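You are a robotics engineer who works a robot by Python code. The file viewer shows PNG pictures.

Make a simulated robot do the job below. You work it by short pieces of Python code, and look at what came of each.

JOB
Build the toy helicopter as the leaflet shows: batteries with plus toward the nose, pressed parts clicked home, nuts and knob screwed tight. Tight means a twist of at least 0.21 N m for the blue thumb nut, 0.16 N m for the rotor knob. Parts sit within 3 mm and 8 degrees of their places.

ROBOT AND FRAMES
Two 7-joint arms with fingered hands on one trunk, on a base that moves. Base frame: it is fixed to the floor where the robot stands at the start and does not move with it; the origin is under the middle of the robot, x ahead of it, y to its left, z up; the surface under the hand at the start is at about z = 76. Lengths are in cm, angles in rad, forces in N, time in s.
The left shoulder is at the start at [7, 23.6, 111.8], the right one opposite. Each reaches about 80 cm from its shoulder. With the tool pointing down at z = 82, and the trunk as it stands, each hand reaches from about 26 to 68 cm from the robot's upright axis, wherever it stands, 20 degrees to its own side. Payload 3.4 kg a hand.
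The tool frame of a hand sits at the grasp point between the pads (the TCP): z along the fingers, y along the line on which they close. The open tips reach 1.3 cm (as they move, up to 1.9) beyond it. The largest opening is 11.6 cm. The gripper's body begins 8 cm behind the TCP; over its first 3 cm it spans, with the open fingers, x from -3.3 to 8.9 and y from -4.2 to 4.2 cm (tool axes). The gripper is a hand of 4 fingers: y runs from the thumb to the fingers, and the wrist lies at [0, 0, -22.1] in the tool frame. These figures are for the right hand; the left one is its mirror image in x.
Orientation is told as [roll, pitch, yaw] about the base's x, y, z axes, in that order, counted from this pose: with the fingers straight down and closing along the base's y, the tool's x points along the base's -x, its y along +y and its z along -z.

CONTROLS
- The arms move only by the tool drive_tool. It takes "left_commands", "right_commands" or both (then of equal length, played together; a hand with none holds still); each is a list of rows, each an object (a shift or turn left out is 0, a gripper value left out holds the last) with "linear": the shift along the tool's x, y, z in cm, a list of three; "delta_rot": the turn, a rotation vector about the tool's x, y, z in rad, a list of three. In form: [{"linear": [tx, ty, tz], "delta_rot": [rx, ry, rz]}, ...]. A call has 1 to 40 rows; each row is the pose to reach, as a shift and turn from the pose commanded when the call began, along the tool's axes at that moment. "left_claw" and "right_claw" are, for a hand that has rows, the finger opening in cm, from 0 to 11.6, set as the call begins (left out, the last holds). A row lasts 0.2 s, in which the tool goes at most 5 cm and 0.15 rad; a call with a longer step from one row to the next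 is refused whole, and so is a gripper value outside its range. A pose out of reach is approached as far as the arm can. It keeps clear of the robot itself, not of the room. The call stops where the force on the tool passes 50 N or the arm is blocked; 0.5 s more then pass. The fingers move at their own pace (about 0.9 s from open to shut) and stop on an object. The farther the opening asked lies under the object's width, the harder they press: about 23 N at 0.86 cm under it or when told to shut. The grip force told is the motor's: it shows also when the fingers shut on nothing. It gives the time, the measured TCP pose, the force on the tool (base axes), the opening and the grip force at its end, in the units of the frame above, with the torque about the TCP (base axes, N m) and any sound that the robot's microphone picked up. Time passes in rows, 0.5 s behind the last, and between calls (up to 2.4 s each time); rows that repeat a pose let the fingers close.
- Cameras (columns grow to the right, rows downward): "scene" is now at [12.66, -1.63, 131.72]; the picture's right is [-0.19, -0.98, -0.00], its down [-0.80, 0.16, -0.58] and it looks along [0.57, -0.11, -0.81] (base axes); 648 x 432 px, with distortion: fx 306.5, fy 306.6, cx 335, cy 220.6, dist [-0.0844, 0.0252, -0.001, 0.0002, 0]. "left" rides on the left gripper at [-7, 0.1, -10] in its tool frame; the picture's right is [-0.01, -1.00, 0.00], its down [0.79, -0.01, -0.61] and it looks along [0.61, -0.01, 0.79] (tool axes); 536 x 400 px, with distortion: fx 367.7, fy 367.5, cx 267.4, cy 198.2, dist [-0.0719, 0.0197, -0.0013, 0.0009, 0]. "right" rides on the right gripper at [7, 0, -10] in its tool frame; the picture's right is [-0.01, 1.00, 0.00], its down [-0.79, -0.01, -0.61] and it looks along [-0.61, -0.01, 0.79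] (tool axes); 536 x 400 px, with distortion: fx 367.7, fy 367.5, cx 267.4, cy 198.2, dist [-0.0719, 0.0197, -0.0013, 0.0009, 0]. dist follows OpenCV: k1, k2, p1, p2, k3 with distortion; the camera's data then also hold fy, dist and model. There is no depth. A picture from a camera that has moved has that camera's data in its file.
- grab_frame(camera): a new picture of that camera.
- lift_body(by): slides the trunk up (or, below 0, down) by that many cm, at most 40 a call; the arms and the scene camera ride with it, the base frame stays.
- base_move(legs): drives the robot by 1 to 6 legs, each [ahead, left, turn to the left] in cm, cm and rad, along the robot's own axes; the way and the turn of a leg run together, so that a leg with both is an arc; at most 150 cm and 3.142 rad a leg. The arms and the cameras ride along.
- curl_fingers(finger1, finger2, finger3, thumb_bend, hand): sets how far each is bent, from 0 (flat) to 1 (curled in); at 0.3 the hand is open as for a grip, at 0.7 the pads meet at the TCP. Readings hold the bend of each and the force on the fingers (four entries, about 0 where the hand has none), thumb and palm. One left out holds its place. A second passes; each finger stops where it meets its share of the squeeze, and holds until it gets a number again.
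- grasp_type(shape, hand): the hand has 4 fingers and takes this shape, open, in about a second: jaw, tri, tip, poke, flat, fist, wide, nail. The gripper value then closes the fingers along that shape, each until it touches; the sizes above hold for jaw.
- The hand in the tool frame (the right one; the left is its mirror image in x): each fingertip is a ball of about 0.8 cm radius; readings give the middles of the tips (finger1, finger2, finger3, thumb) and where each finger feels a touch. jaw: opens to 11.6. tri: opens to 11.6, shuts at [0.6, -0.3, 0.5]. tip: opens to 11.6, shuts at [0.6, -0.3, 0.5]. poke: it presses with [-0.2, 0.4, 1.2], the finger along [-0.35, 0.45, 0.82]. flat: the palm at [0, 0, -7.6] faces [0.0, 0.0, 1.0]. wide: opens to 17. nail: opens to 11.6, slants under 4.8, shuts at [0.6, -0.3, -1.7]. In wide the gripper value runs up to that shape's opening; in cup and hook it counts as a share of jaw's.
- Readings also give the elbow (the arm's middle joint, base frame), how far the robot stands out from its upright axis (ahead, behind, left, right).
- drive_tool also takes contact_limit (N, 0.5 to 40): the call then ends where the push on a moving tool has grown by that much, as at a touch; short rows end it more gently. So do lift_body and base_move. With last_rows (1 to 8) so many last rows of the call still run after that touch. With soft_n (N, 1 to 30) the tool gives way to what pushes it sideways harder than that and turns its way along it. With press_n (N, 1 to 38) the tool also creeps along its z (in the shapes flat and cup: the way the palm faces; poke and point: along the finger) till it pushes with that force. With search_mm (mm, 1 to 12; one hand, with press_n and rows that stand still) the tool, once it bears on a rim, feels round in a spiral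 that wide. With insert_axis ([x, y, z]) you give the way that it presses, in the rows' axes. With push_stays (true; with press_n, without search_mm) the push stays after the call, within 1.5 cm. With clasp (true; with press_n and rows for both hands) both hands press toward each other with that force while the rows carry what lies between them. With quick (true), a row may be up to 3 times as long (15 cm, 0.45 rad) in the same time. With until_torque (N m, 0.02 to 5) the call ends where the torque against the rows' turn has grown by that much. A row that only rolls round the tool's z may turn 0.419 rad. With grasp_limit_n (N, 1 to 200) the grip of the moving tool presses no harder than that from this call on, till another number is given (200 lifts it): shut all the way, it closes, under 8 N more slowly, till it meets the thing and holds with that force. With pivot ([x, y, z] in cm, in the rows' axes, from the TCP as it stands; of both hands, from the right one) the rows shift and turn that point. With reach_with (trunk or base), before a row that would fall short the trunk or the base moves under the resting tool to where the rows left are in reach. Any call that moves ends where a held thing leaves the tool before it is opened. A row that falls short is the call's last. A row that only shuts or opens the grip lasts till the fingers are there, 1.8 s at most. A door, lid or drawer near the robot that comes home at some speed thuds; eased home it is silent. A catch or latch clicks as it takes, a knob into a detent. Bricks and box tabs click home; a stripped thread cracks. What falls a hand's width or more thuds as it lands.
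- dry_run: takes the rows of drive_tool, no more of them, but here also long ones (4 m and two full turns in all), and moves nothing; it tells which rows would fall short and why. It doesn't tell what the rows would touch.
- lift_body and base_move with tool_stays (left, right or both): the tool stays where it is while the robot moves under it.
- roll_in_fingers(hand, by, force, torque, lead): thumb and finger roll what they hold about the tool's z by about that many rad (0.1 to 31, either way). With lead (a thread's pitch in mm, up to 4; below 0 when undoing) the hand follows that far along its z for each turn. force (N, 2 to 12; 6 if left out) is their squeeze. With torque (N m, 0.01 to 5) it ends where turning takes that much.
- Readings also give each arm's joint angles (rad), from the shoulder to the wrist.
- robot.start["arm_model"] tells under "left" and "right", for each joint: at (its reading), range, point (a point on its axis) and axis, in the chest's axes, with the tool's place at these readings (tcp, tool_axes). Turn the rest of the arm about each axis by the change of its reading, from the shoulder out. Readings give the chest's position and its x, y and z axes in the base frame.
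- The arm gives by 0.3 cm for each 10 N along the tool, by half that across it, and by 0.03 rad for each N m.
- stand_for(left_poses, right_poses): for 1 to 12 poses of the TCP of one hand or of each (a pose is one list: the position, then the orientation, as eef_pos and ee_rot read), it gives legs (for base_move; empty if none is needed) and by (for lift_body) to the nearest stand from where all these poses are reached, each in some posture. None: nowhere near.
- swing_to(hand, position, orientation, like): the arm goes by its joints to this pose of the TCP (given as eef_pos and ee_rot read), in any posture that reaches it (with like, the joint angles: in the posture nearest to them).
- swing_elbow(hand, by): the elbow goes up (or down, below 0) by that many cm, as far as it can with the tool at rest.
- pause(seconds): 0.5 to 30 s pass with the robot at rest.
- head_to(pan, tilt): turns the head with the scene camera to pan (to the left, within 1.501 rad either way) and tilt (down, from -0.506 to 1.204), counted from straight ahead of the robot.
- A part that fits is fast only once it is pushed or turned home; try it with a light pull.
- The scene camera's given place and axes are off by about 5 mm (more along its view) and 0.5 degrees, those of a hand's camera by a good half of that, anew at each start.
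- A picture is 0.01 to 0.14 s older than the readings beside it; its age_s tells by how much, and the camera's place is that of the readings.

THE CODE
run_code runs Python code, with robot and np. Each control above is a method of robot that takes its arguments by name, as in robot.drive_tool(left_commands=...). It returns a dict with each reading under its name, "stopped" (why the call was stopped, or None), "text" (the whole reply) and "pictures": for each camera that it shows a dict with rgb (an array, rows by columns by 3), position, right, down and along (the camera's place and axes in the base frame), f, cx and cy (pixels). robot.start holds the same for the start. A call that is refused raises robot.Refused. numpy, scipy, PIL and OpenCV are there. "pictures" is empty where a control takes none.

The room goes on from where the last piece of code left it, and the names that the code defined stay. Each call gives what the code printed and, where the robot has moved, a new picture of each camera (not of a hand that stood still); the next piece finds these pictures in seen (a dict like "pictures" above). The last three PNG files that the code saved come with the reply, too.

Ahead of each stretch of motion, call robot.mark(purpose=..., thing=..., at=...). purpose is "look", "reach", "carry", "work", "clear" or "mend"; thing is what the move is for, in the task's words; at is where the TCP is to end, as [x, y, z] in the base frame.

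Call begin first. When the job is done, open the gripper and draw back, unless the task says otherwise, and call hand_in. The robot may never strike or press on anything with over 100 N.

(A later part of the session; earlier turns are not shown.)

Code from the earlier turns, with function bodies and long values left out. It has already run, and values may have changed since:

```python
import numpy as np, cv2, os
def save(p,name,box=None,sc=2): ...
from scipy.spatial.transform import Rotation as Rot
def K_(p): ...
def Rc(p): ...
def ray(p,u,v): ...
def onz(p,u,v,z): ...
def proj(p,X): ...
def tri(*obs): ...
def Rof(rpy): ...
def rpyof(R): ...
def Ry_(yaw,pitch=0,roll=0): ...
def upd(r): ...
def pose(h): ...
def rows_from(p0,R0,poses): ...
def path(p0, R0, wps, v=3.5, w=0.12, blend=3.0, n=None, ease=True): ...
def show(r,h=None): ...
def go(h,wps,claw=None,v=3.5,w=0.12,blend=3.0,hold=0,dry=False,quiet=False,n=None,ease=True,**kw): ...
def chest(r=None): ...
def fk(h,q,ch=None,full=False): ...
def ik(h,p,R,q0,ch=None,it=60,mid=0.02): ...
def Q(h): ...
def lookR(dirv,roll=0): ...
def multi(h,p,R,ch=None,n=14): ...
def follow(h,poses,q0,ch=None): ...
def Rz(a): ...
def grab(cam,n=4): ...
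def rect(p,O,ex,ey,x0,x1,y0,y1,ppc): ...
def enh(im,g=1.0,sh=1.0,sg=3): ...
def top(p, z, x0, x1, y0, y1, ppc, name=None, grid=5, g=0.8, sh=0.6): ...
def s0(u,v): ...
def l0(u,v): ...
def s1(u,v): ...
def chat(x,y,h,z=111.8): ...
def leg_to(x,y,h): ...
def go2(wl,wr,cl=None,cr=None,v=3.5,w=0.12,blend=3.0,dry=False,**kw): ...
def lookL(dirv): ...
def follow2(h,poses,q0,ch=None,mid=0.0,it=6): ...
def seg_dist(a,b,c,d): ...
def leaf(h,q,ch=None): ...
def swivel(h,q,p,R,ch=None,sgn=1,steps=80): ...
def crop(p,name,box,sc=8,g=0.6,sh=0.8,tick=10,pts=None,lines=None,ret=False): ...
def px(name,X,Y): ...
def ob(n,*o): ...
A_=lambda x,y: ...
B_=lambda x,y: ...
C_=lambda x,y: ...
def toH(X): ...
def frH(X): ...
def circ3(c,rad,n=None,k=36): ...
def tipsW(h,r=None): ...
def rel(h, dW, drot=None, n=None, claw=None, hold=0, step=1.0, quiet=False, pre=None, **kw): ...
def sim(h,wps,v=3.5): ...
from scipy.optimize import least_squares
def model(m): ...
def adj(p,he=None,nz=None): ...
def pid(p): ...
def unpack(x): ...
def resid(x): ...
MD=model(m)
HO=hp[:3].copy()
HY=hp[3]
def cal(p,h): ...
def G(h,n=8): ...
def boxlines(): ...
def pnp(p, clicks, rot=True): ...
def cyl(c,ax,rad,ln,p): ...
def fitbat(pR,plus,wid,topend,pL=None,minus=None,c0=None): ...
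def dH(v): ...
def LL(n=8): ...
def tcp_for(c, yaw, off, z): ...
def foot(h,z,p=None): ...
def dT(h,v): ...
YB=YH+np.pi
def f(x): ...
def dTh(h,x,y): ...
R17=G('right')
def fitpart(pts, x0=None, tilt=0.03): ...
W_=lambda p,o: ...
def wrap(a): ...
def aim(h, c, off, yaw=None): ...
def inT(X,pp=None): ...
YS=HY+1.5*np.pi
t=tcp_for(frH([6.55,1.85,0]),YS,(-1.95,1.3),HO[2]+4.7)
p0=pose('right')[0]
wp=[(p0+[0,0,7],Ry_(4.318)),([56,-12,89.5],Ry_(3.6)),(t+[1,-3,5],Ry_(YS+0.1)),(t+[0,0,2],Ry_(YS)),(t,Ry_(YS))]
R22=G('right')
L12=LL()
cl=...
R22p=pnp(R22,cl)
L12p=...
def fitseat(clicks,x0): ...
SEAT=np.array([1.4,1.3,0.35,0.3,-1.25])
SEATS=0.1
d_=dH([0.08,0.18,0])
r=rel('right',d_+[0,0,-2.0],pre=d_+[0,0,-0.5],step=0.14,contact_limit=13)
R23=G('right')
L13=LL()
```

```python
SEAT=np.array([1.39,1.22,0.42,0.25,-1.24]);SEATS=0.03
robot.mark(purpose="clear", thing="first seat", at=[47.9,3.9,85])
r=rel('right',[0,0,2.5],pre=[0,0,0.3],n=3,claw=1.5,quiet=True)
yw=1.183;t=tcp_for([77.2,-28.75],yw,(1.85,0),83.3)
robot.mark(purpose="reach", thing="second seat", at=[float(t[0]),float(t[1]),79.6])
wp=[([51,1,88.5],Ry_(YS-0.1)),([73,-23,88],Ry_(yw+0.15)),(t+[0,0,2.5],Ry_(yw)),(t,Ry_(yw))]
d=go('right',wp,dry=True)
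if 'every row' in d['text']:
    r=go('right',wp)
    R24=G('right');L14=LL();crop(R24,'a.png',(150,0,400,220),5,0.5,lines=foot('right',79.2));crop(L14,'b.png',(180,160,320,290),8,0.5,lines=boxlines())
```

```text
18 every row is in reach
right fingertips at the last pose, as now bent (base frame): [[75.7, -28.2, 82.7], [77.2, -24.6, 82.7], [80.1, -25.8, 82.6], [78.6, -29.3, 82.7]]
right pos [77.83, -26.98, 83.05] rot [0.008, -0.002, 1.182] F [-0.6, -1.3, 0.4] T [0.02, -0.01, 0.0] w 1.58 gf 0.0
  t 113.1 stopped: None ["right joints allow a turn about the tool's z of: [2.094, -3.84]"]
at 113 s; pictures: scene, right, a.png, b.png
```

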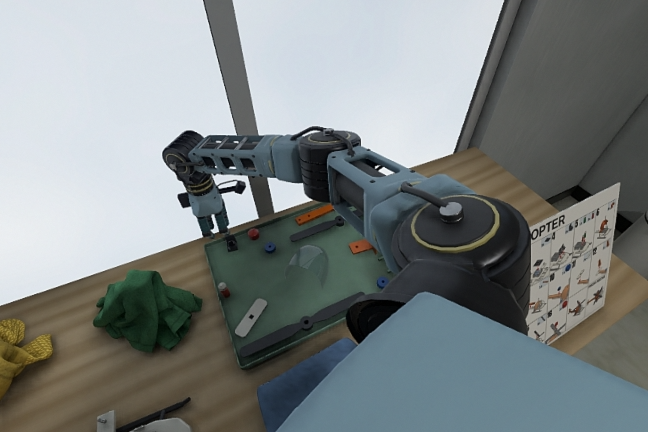

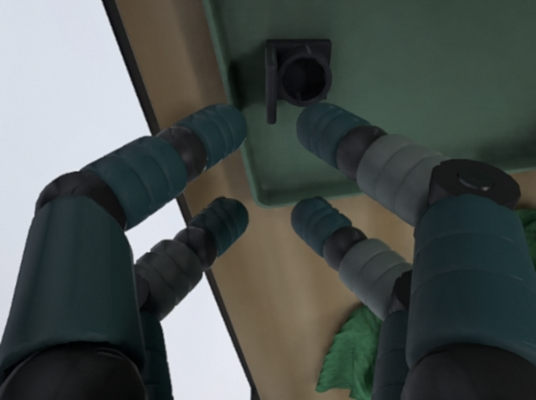

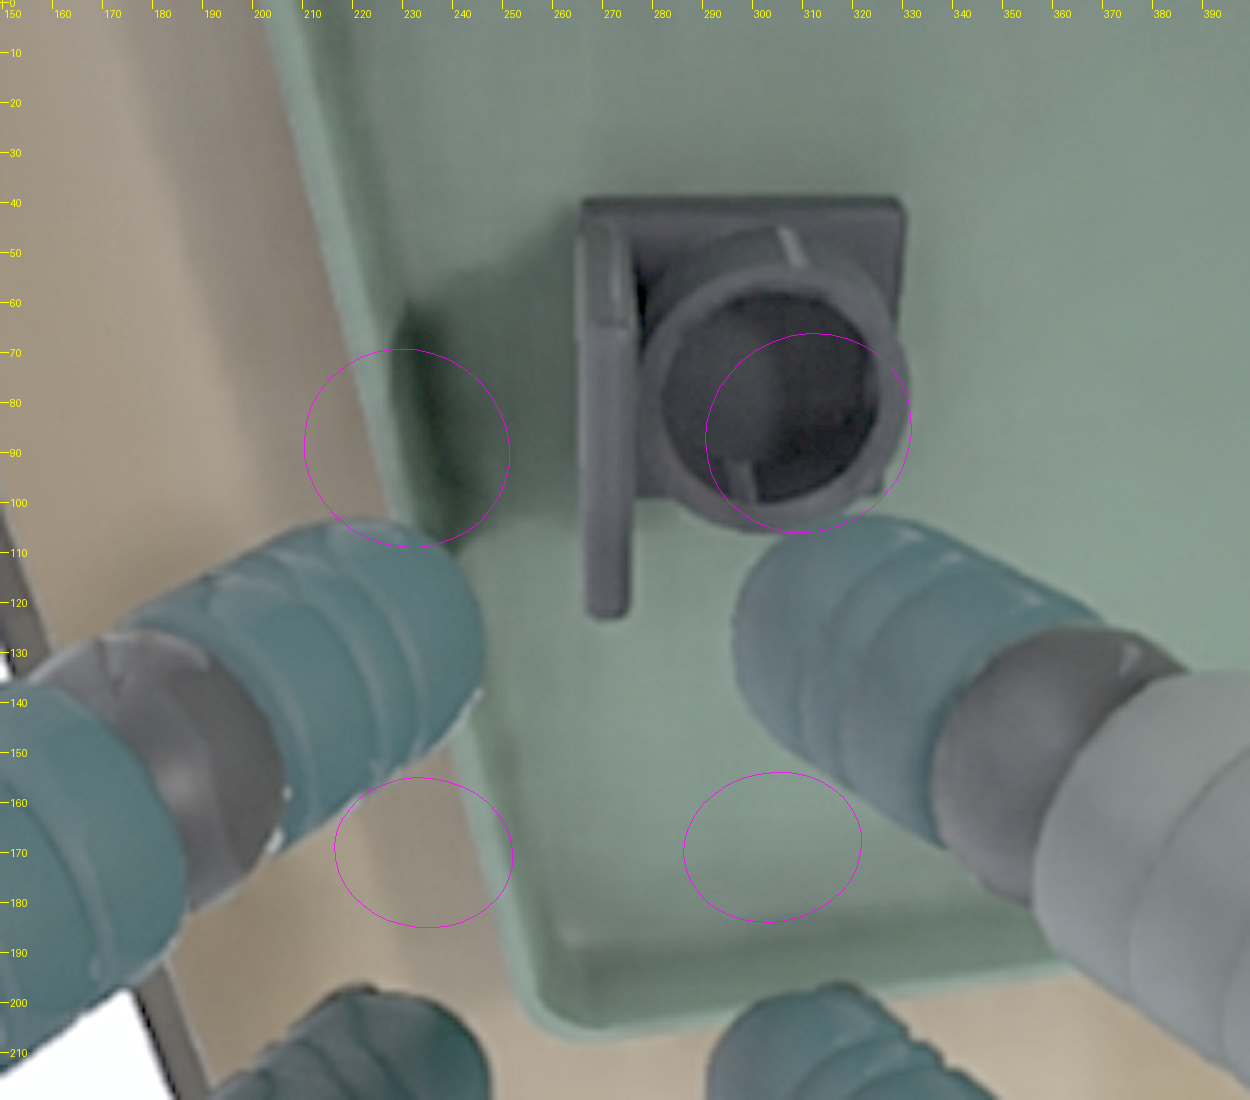

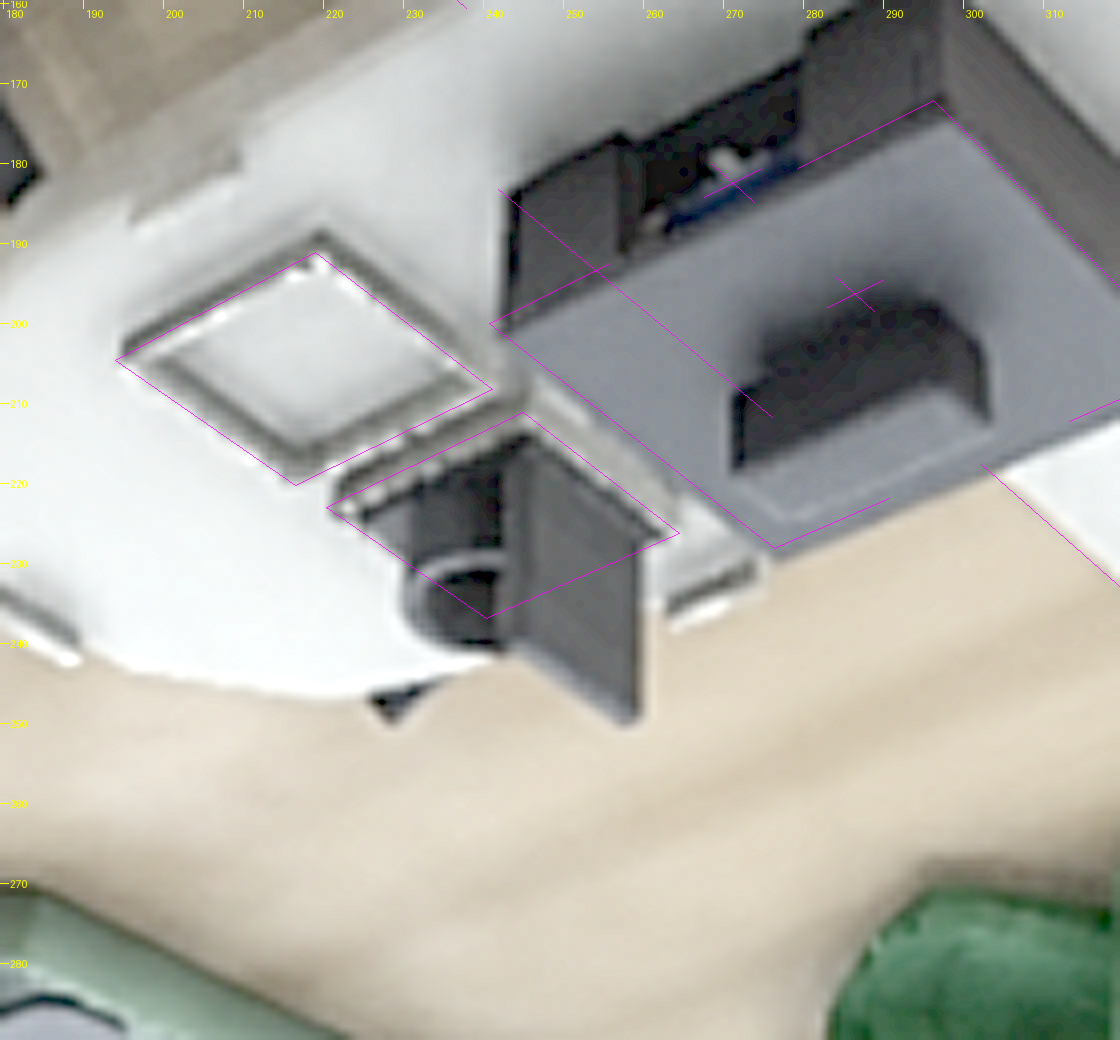

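```python
a=onz(*A_(607,335),79.88);b=onz(*A_(607,620),79.88);c=(a+b)/2;print(a,b,np.linalg.norm(a-b))
e0=onz(*A_(580,198),76.45);e1=onz(*A_(903,196),76.45)
y1=np.arctan2(*(b-a)[[1,0]]);y2=np.arctan2(*(e1-e0)[[1,0]])-np.pi/2;print(y1,y2,np.linalg.norm(e1-e0),np.linalg.norm(onz(*A_(905,210),76.87)-onz(*A_(882,494),76.87)))
d_,dy=aim('right',c,(1.8,0.04),(y1+y2)/2)
dz=79.55-pose('right')[0][2]
r=rel('right',d_+[0,0,dz],pre=d_+[0,0,-1.3],drot=[0,0,dy],step=0.7,contact_limit=3)
if not r['stopped']:
    robot.mark(purpose="work", thing="pinch the second seat", at=[float(x) for x in r['right_eef_pos']])
    r=rel('right',[0,0,0],n=1,claw=0.0,grasp_limit_n=14);print(r['right_touch'])
    R25=G('right',4);crop(R25,'c.png',(200,50,380,210),5,0.5)
    if min(r['right_finger forces'][0],r['right_finger forces'][4])>5:
        t=tcp_for(frH([6.55,-1.85,0]),YS,(1.8,1.25),HO[2]+4.7)
        p0=pose('right')[0]
        wp=[(p0+[-0.5,0,6],Ry_(1.183)),([60,-12,88.5],Ry_(2.0)),(t+[1,-3,5],Ry_(YS-0.1)),(t+[0,0,2],Ry_(YS)),(t,Ry_(YS))]
        robot.mark(purpose="carry", thing="second seat", at=[float(x) for x in t])
        r=go('right',wp);print(r['right_fingertips'],r['right_finger forces'])
        R26=G('right');L15=LL()
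        crop(R26,'a.png',(150,0,420,240),5,0.55,lines=boxlines());crop(L15,'b.png',(170,150,310,280),9,0.5,lines=boxlines())
```

```text
[ 76.651 -29.674  79.88 ] [ 77.498 -27.611  79.88 ] 2.2297486873729224
1.1811980133242914 1.1826508301968666 2.793599433319608 2.532313214550725
aim [-0.036 -0.012  0.   ] -0.0
right pos [77.81, -26.96, 79.65] rot [0.008, -0.002, 1.182] F [0.4, -0.1, -0.8] T [-0.04, 0.04, 0.0] w 1.58 gf 0.0
  t 115.3 stopped: None ["right joints allow a turn about the tool's z of: [2.094, -3.84]"]
  tips [[1.93, 1.64, 0.41], [-1.88, 1.56, 0.54], [-1.9, -1.57, 0.55], [1.84, -1.48, 0.38]] ff [0.0, 0.0, 0.0, 0.0, 0.0, 0.1]
right pos [77.8, -26.95, 79.64] rot [0.008, -0.002, 1.182] F [-0.2, 0.6, -0.3] T [-0.03, 0.03, -0.02] w 0.15 gf 13.8
  t 116.8 stopped: None ["right joints allow a turn about the tool's z of: [2.094, -3.84]"]
  tips [[1.92, 0.89, 0.42], [-1.92, 0.52, 0.42], [-1.88, -0.5, 0.42], [1.94, -0.7, 0.39]] ff [12.1, 0.1, 0.1, 0.0, 12.0, 0.1]
[[1.94, 0.21, 0.39], None, None, [1.89, -0.18, 0.34]]
right pos [40.72, 5.87, 83.72] rot [0.006, 0.007, 2.876] F [0.5, 0.3, 0.2] T [-0.04, -0.01, 0.0] w 0.11 gf 13.9
  t 121.8 stopped: None ["right joints allow a turn about the tool's z of: [2.793, -3.665]"]
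[[1.92, 0.89, 0.42], [-1.92, 0.52, 0.42], [-1.88, -0.5, 0.42], [1.94, -0.7, 0.39]] [12.1, 0.1, 0.0, 0.1, 12.1, 0.0]
at 122 s; pictures: scene, right, c.png, a.png, b.png
```

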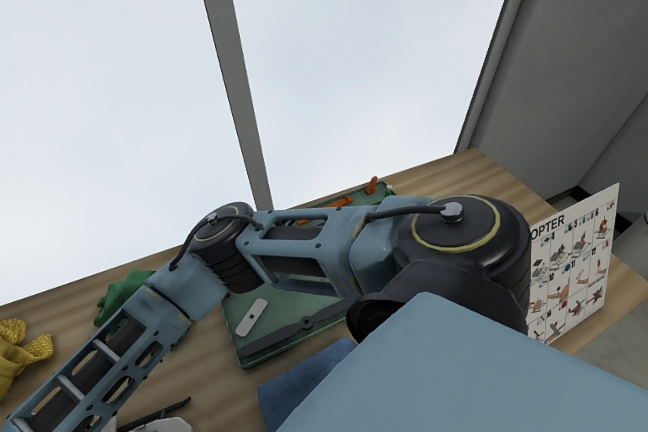

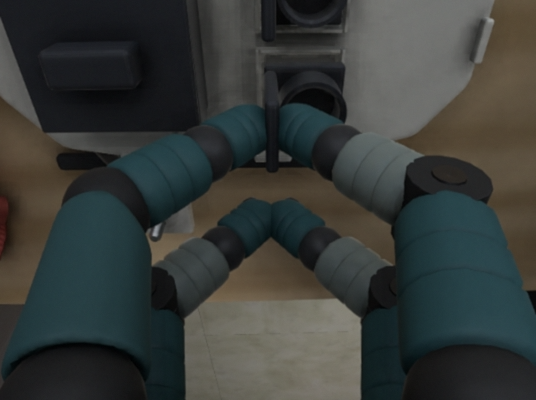

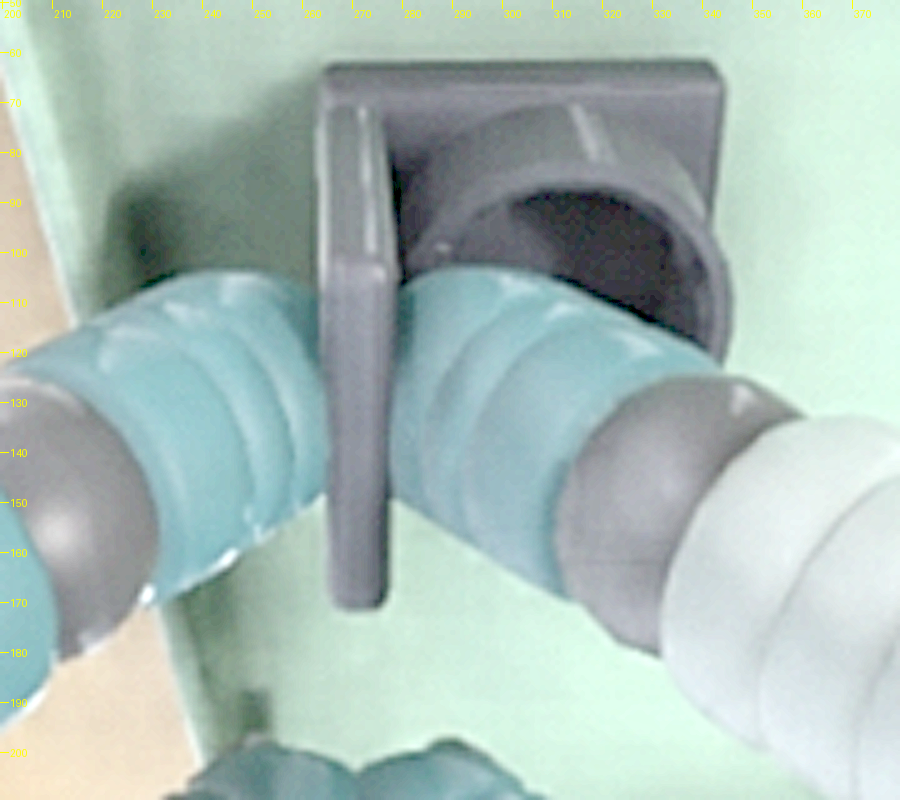

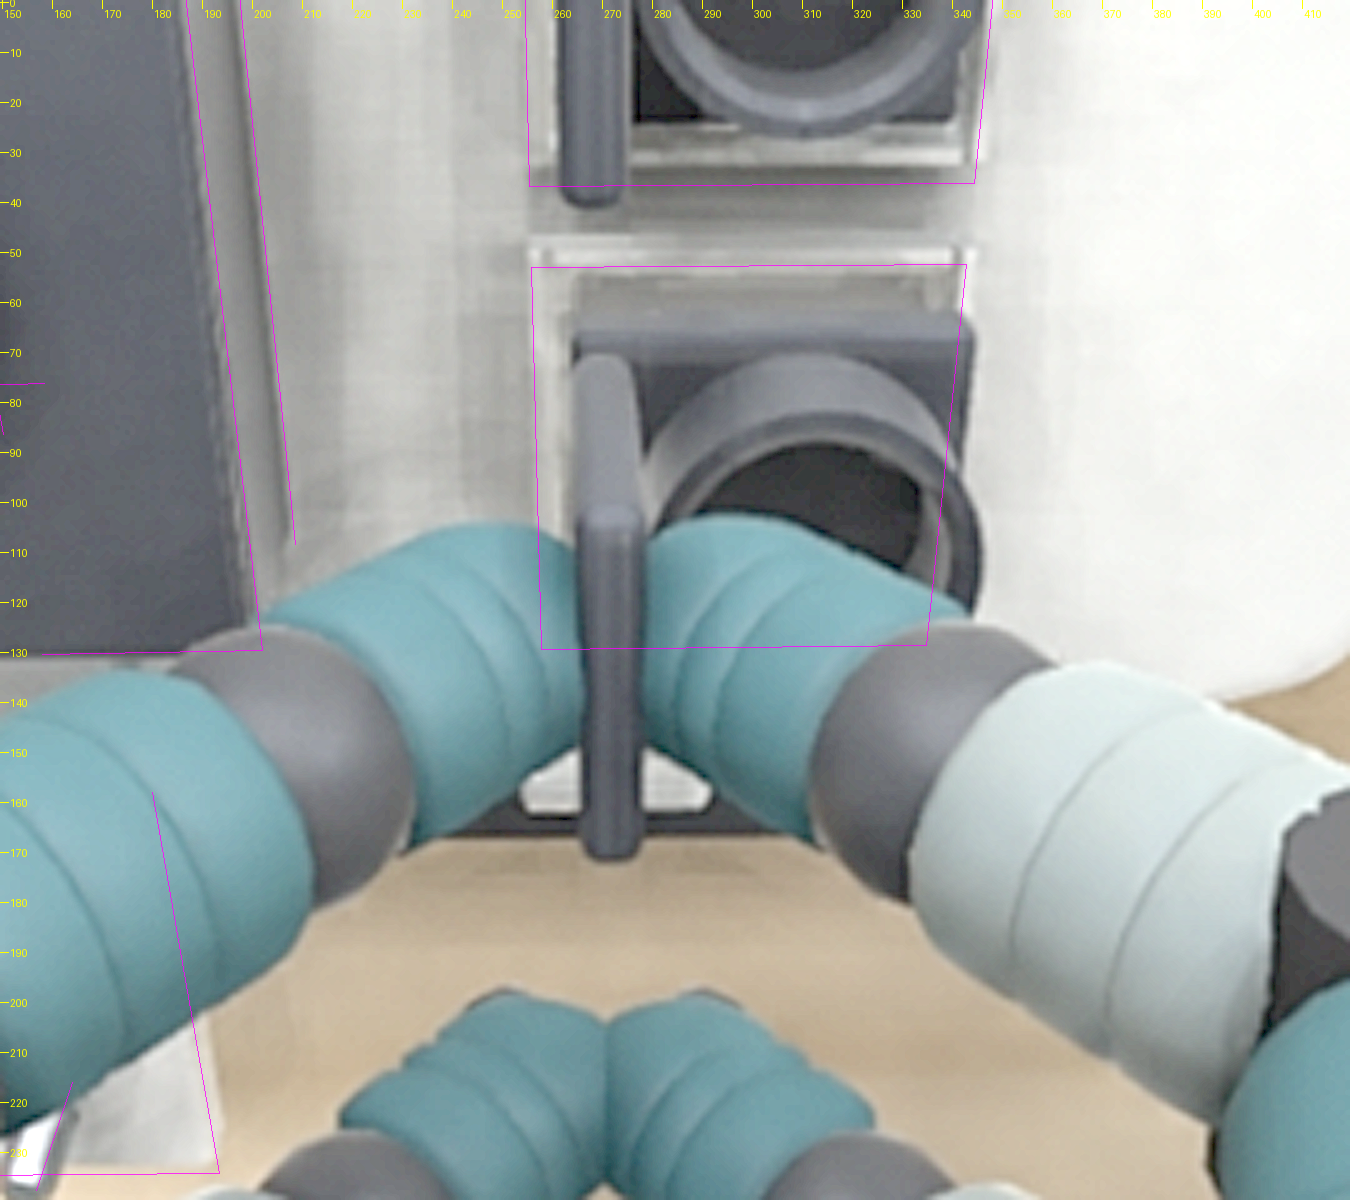

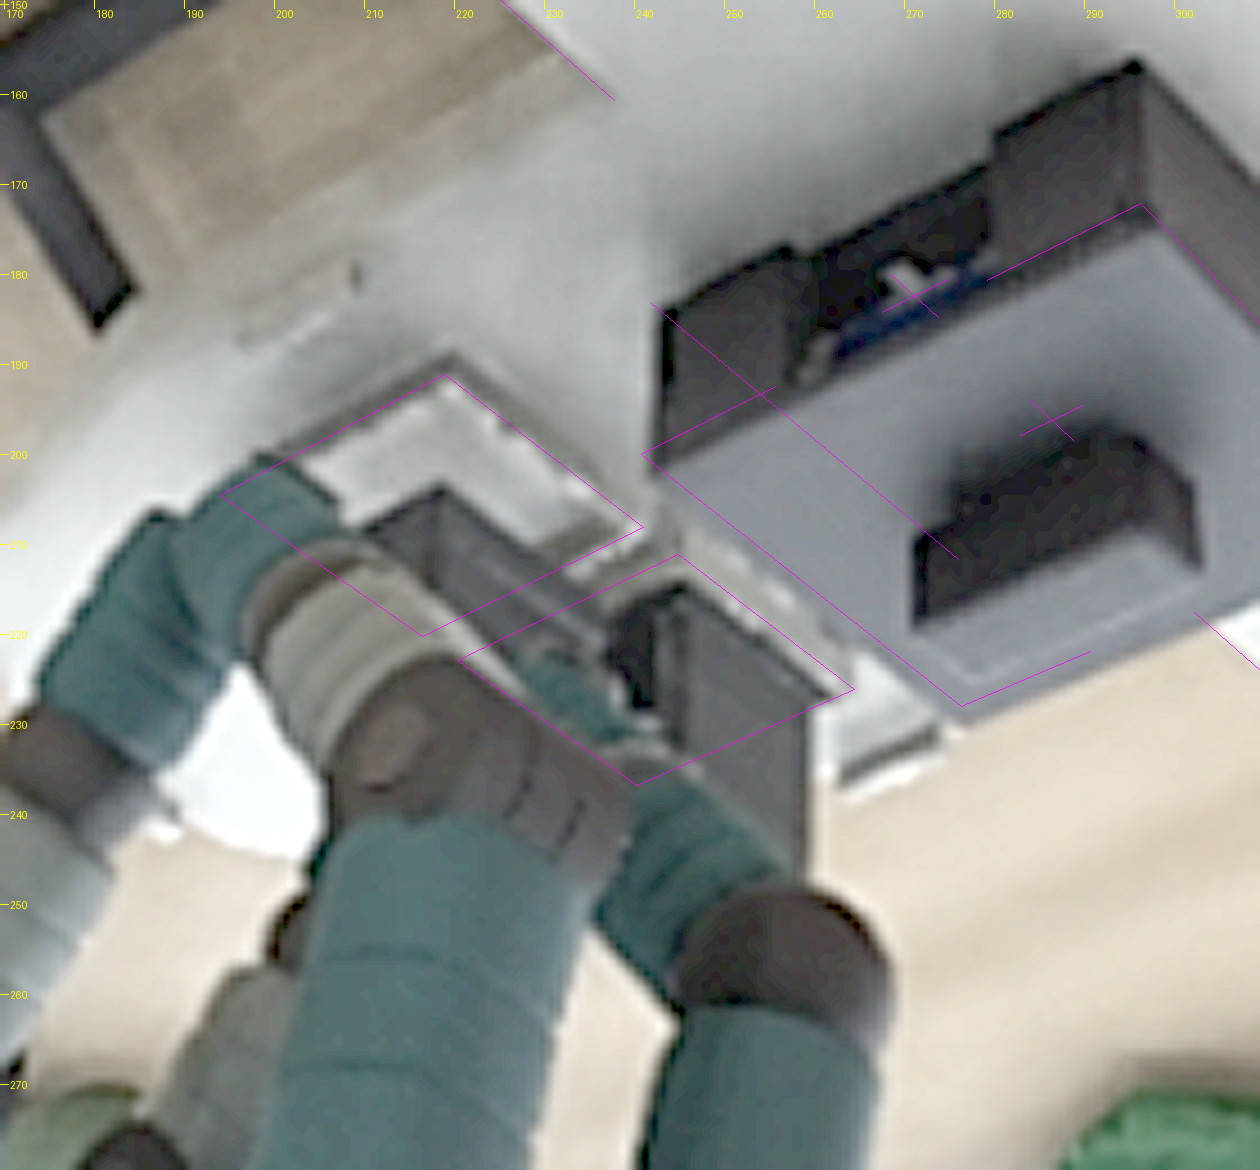

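```python
R26p=pnp(R26,[('sL_rearin',A_(529,168)),('sL_frontin',A_(987,164)),([4.93,-0.29,0],A_(529,235)),([8.16,-0.29,0],A_(977,233)),('tabR',A_(616,803)),('tabN',(R26,485.5,40)),([-2.89,-2.63,2.2],(R26,32,132)),('wR_front',A_(224,1163))])
L15p=pnp(L15,[('box_bot_rearR',B_(1136,56)),('box_bot_frontR',B_(660,312)),([2.89,2.63,2.2],B_(963,728)),([2.89,-2.63,2.2],B_(652,475)),([4.93,-3.41,0],B_(454,349))])
x=fitseat([('rr',W_(L15p,B_(441,481))),('rl',W_(R26p,A_(575,313))),('fl',W_(R26p,A_(964,311))),('flt',W_(R26p,A_(976,336))),('btl',W_(R26p,A_(611,510))),('btr',W_(R26p,A_(611,860)))],[6.5,-1.8,1.3])
```

```text
pnp [-0.214  0.136 -0.456 -0.005  0.005  0.008] rms px 2.72
pnp [-0.15   0.043  0.034  0.     0.     0.001] rms px 0.28
seat [ 6.652 -1.775  1.11 ] [-0.006  0.012  0.001] [ 1.349  1.184  0.444  0.25  -1.224] [ 0.9 -1.2  0.3  0.3  0.1  0.3  0.2 -0.9  0.1 -0.7 -0.3  1.2]
at 122 s; pictures: none, as the robot has not moved
```

```python
crop(R26,'c.png',(0,0,536,260),2.5,0.6,lines=boxlines(),pts=frH([MD['tabN'],MD['tabR'],[-2.89,-2.63,2.2]]))
```

```text
at 122 s; pictures: c.png
```

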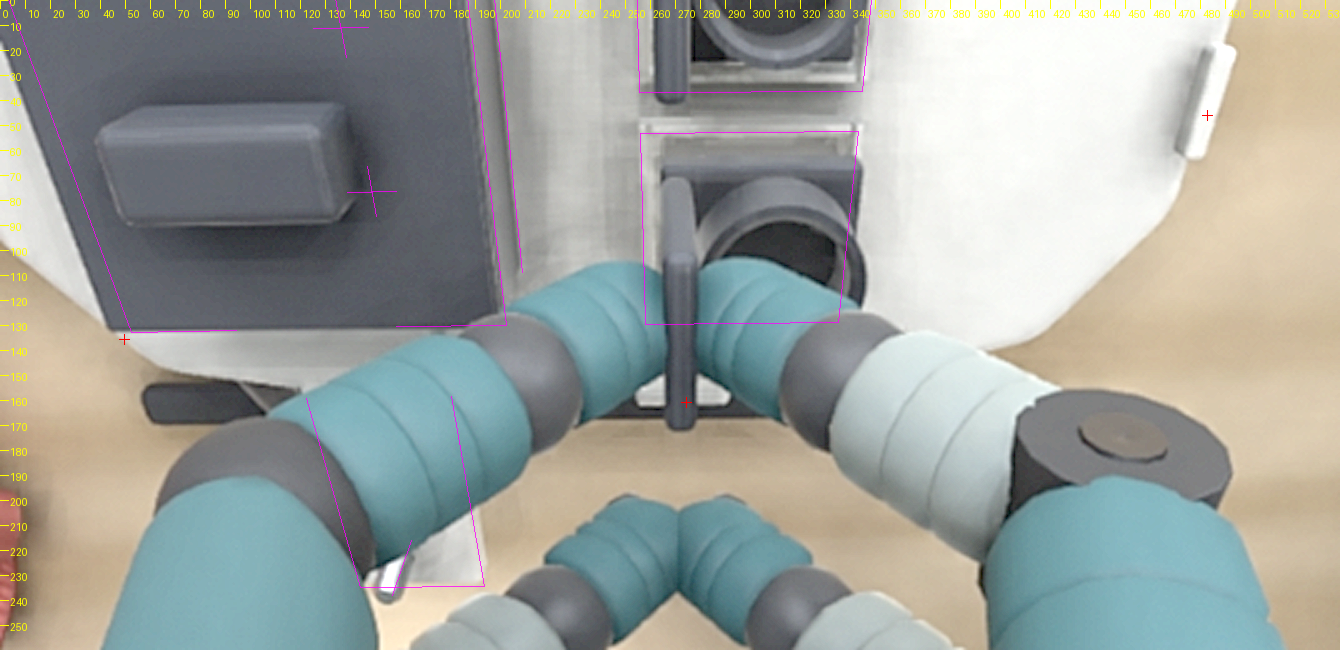

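```python
R26p=pnp(R26,[('sL_rearin',A_(529,168)),('sL_frontin',A_(987,164)),([4.93,-0.29,0],A_(529,235)),([8.16,-0.29,0],A_(977,233)),('tabR',A_(616,803)),('tabN',C_(1210,101)),([-2.89,-2.63,2.2],C_(108,331)),('wR_front',A_(224,1163))])
SEAT=np.array([1.39,1.25,0.42,0.25,-1.24])
x=fitseat([('rr',W_(L15p,B_(441,481))),('rl',W_(R26p,A_(575,313))),('fl',W_(R26p,A_(964,311))),('flt',W_(R26p,A_(976,336))),('btl',W_(R26p,A_(611,510))),('btr',W_(R26p,A_(611,860)))],[6.5,-1.8,1.3])
e=np.array([6.545,-1.85])-x[:2];print(e)
if np.linalg.norm(e)<0.4:
    robot.mark(purpose="work", thing="press the second seat home", at=[float(v) for v in pose('right')[0]+[0,0,-x[2]]])
    d_=dH([e[0],e[1],0])
    r=rel('right',d_+[0,0,-x[2]-0.5],pre=d_+[0,0,-0.3],step=0.14,contact_limit=13)
    print(toH(r['right_eef_pos']),r['right_touch'])
    R27=G('right',4);crop(R27,'a.png',(200,0,400,200),5,0.55)
```

```text
pnp [-0.157  0.089 -0.167 -0.002  0.002  0.002] rms px 1.53
seat [ 6.621 -1.791  1.226] [-0.012  0.012 -0.005] [ 1.366  1.238  0.445  0.25  -1.226] [ 0.8 -0.7  0.3  0.4  0.1  0.4  0.1 -0.9  0.1 -0.3 -0.2  0.7]
[-0.076 -0.059]
right pos [40.54, 5.8, 82.47] rot [0.005, 0.011, 2.873] F [0.7, -2.0, 8.9] T [-0.06, -0.13, -0.03] w 0.11 gf 14.0
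  t 124.7 stopped: None ["right joints allow a turn about the tool's z of: [2.793, -3.665]", 'heard: snap']
  tips [[1.92, 0.89, 0.42], [-1.92, 0.52, 0.42], [-1.88, -0.5, 0.42], [1.84, -0.54, 0.34]] ff [14.5, 0.1, 0.0, 0.0, 13.0, 0.0]
[ 5.441 -3.657  3.087] [[1.81, 0.26, 0.42], None, None, [1.84, -0.1, 0.29]]
at 125 s; pictures: scene, right, a.png
```

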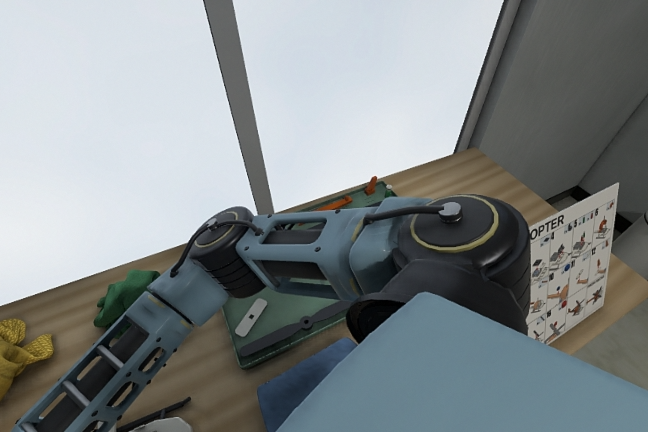

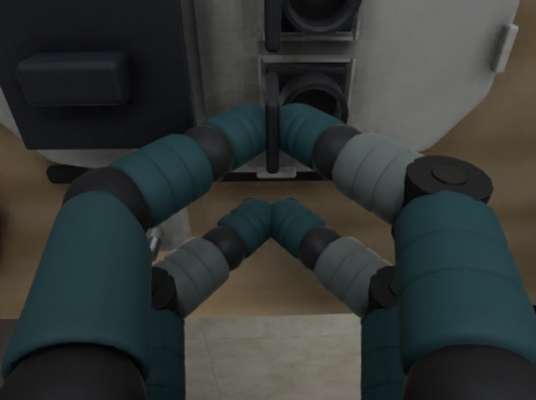

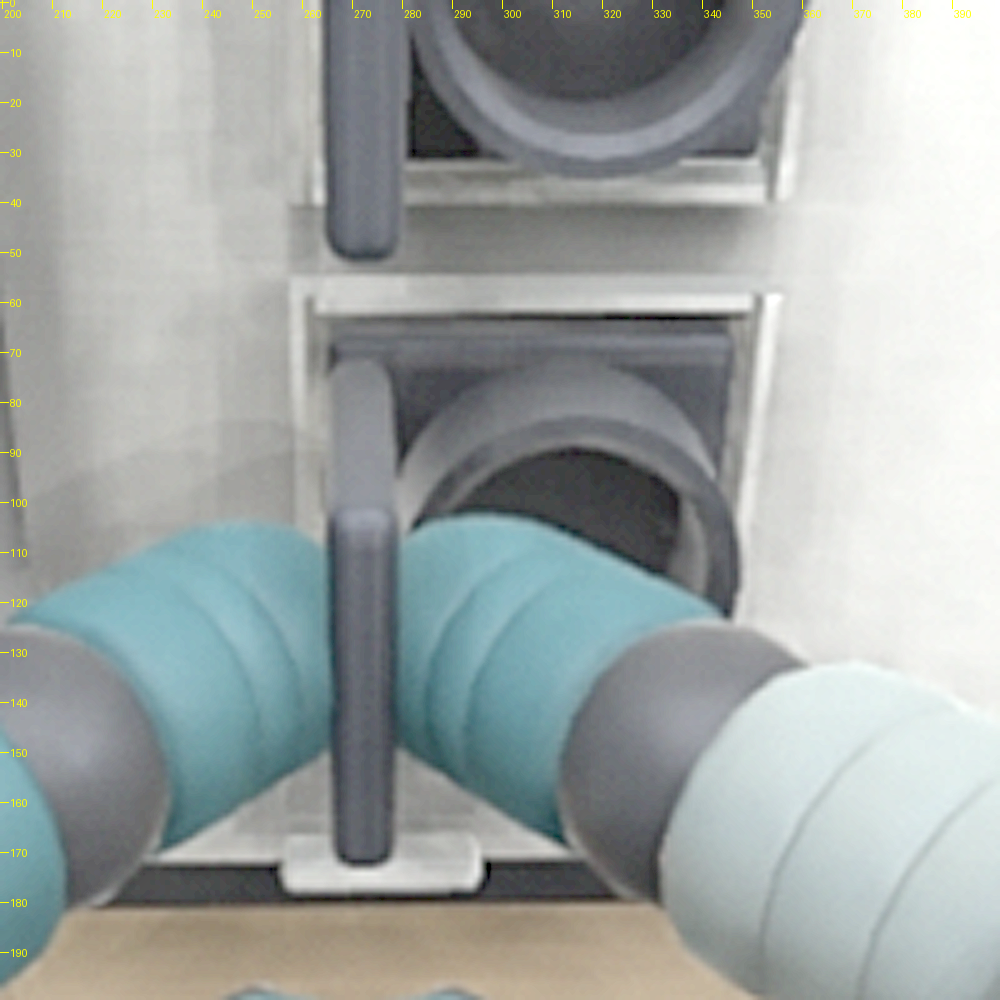

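```python
robot.mark(purpose="clear", thing="second seat", at=[40.6,5.8,85])
r=rel('right',[0,0,2.5],pre=[0,0,0.3],n=3,claw=2.4,quiet=True)
yw=YB-0.3;t=tcp_for([64.5,-20.7],yw,(1.8,0),84.3)
robot.mark(purpose="reach", thing="red pilot", at=[float(t[0]),float(t[1]),80.3])
wp=[([45,1,88],Ry_(YS+0.15)),([61,-18,88],Ry_(yw-0.1)),(t+[0,0,2],Ry_(yw)),(t,Ry_(yw))]
r=go('right',wp)
R28=G('right');L16=LL();crop(R28,'a.png',(170,0,370,200),6,0.6,lines=foot('right',79.9));crop(R17,'b.png',(160,220,280,360),8,0.6);crop(L16,'c.png',(170,150,310,280),7,0.5,lines=boxlines())
```

```text
right pos [63.55, -22.35, 84.14] rot [-0.007, -0.007, -2.142] F [-0.3, -0.3, -0.1] T [-0.05, -0.02, 0.02] w 2.6 gf 0.0
  t 129.9 stopped: None ["right joints allow a turn about the tool's z of: [4.363, -1.571]"]
at 130 s; pictures: scene, right, a.png, b.png, c.png
```

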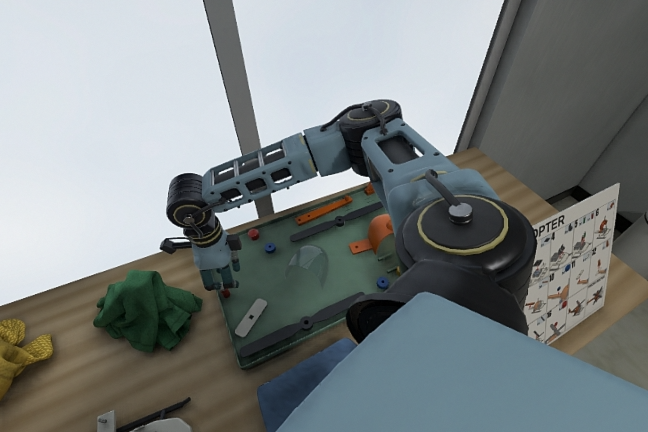

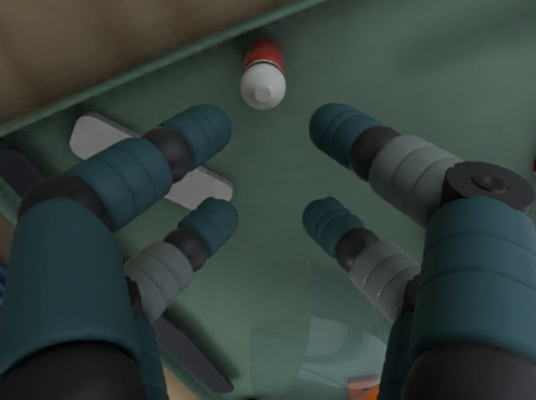

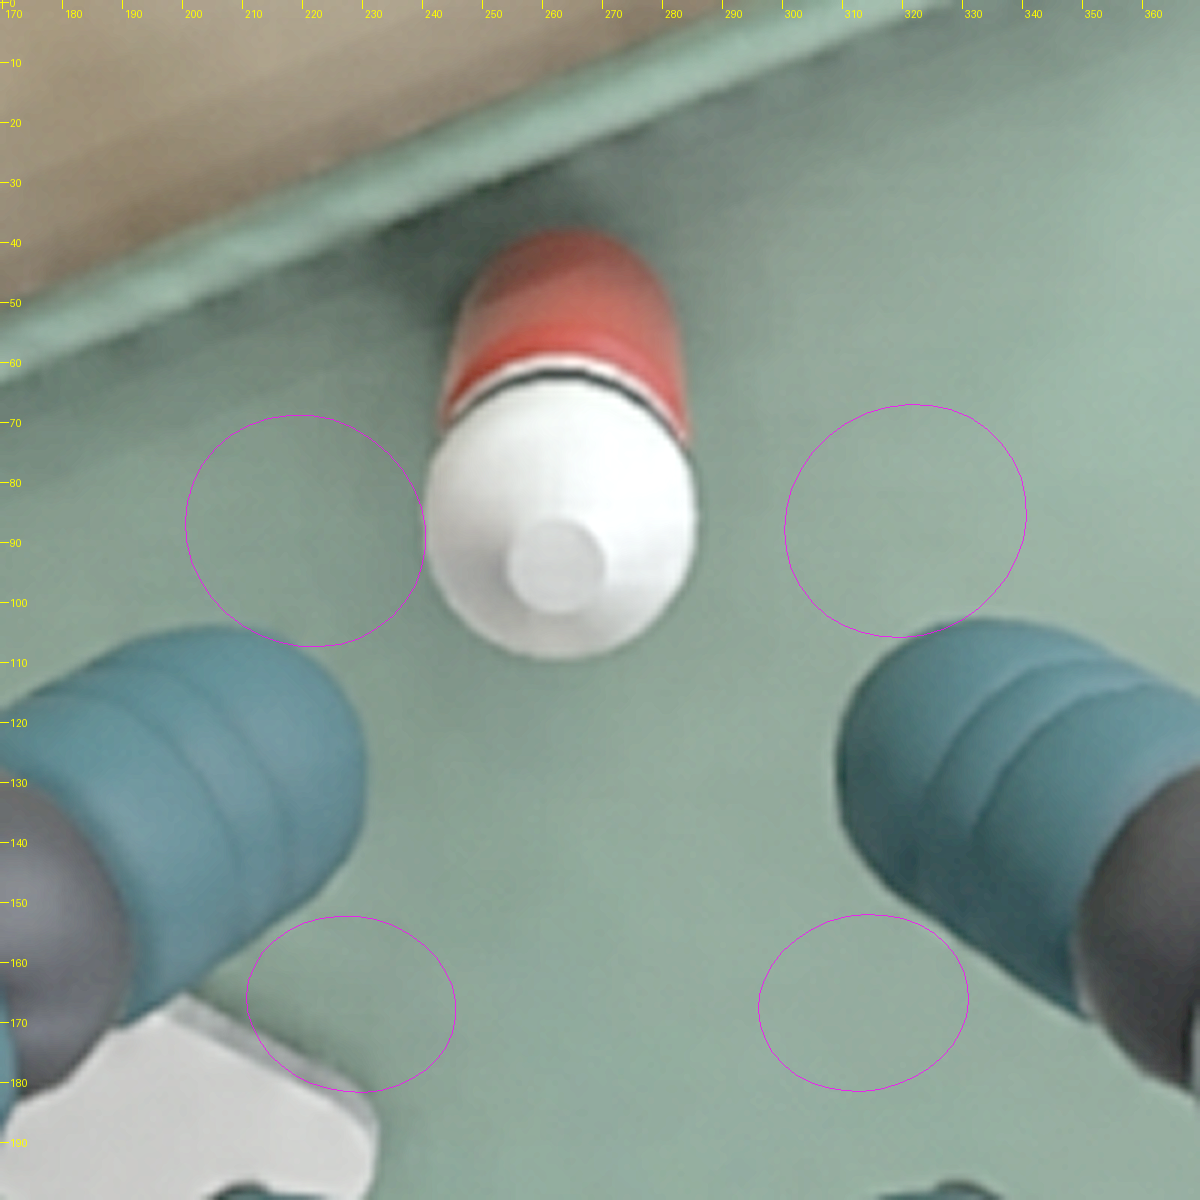

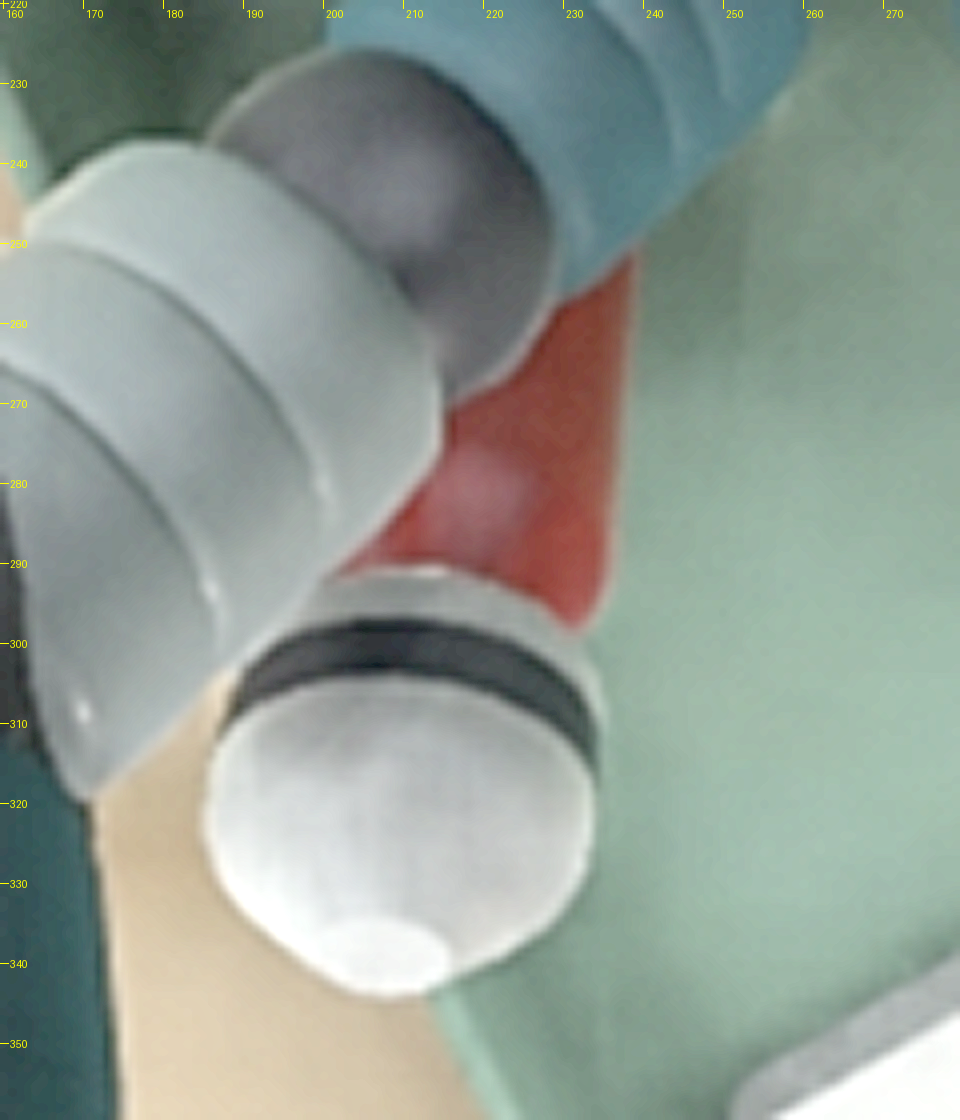

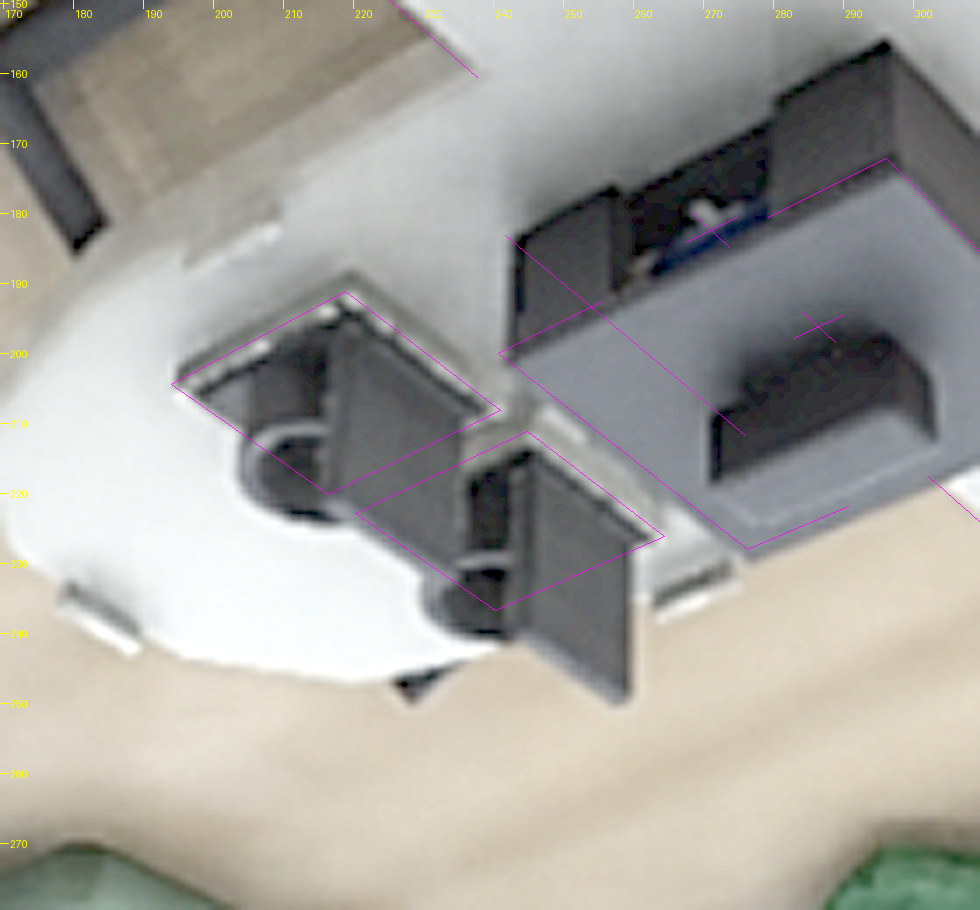

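```python
ptop,e=tri(A_(556,566),B_(385,955));print(ptop,e)
pb=onz(*A_(566,330),76.45);print(pb)
pc=ptop.copy()
def rings(c,zs,rs): return [circ3([c[0],c[1],z],r_) for z,r_ in zip(zs,rs)]
crop(R17,'b.png',(160,220,280,360),8,0.6,lines=rings(pc,[79.0,79.5,80.0,80.5,ptop[2]],[.8,.8,.8,.8,.3]))
crop(R28,'a.png',(220,20,310,120),10,0.6,lines=rings(pc,[76.45,79.0,80.0,ptop[2]],[.8,.8,.8,.3]))
```

```text
[ 64.345 -20.504  80.895] [0.01, 0.01]
[ 64.449 -20.354  76.45 ]
at 130 s; pictures: b.png, a.png
```

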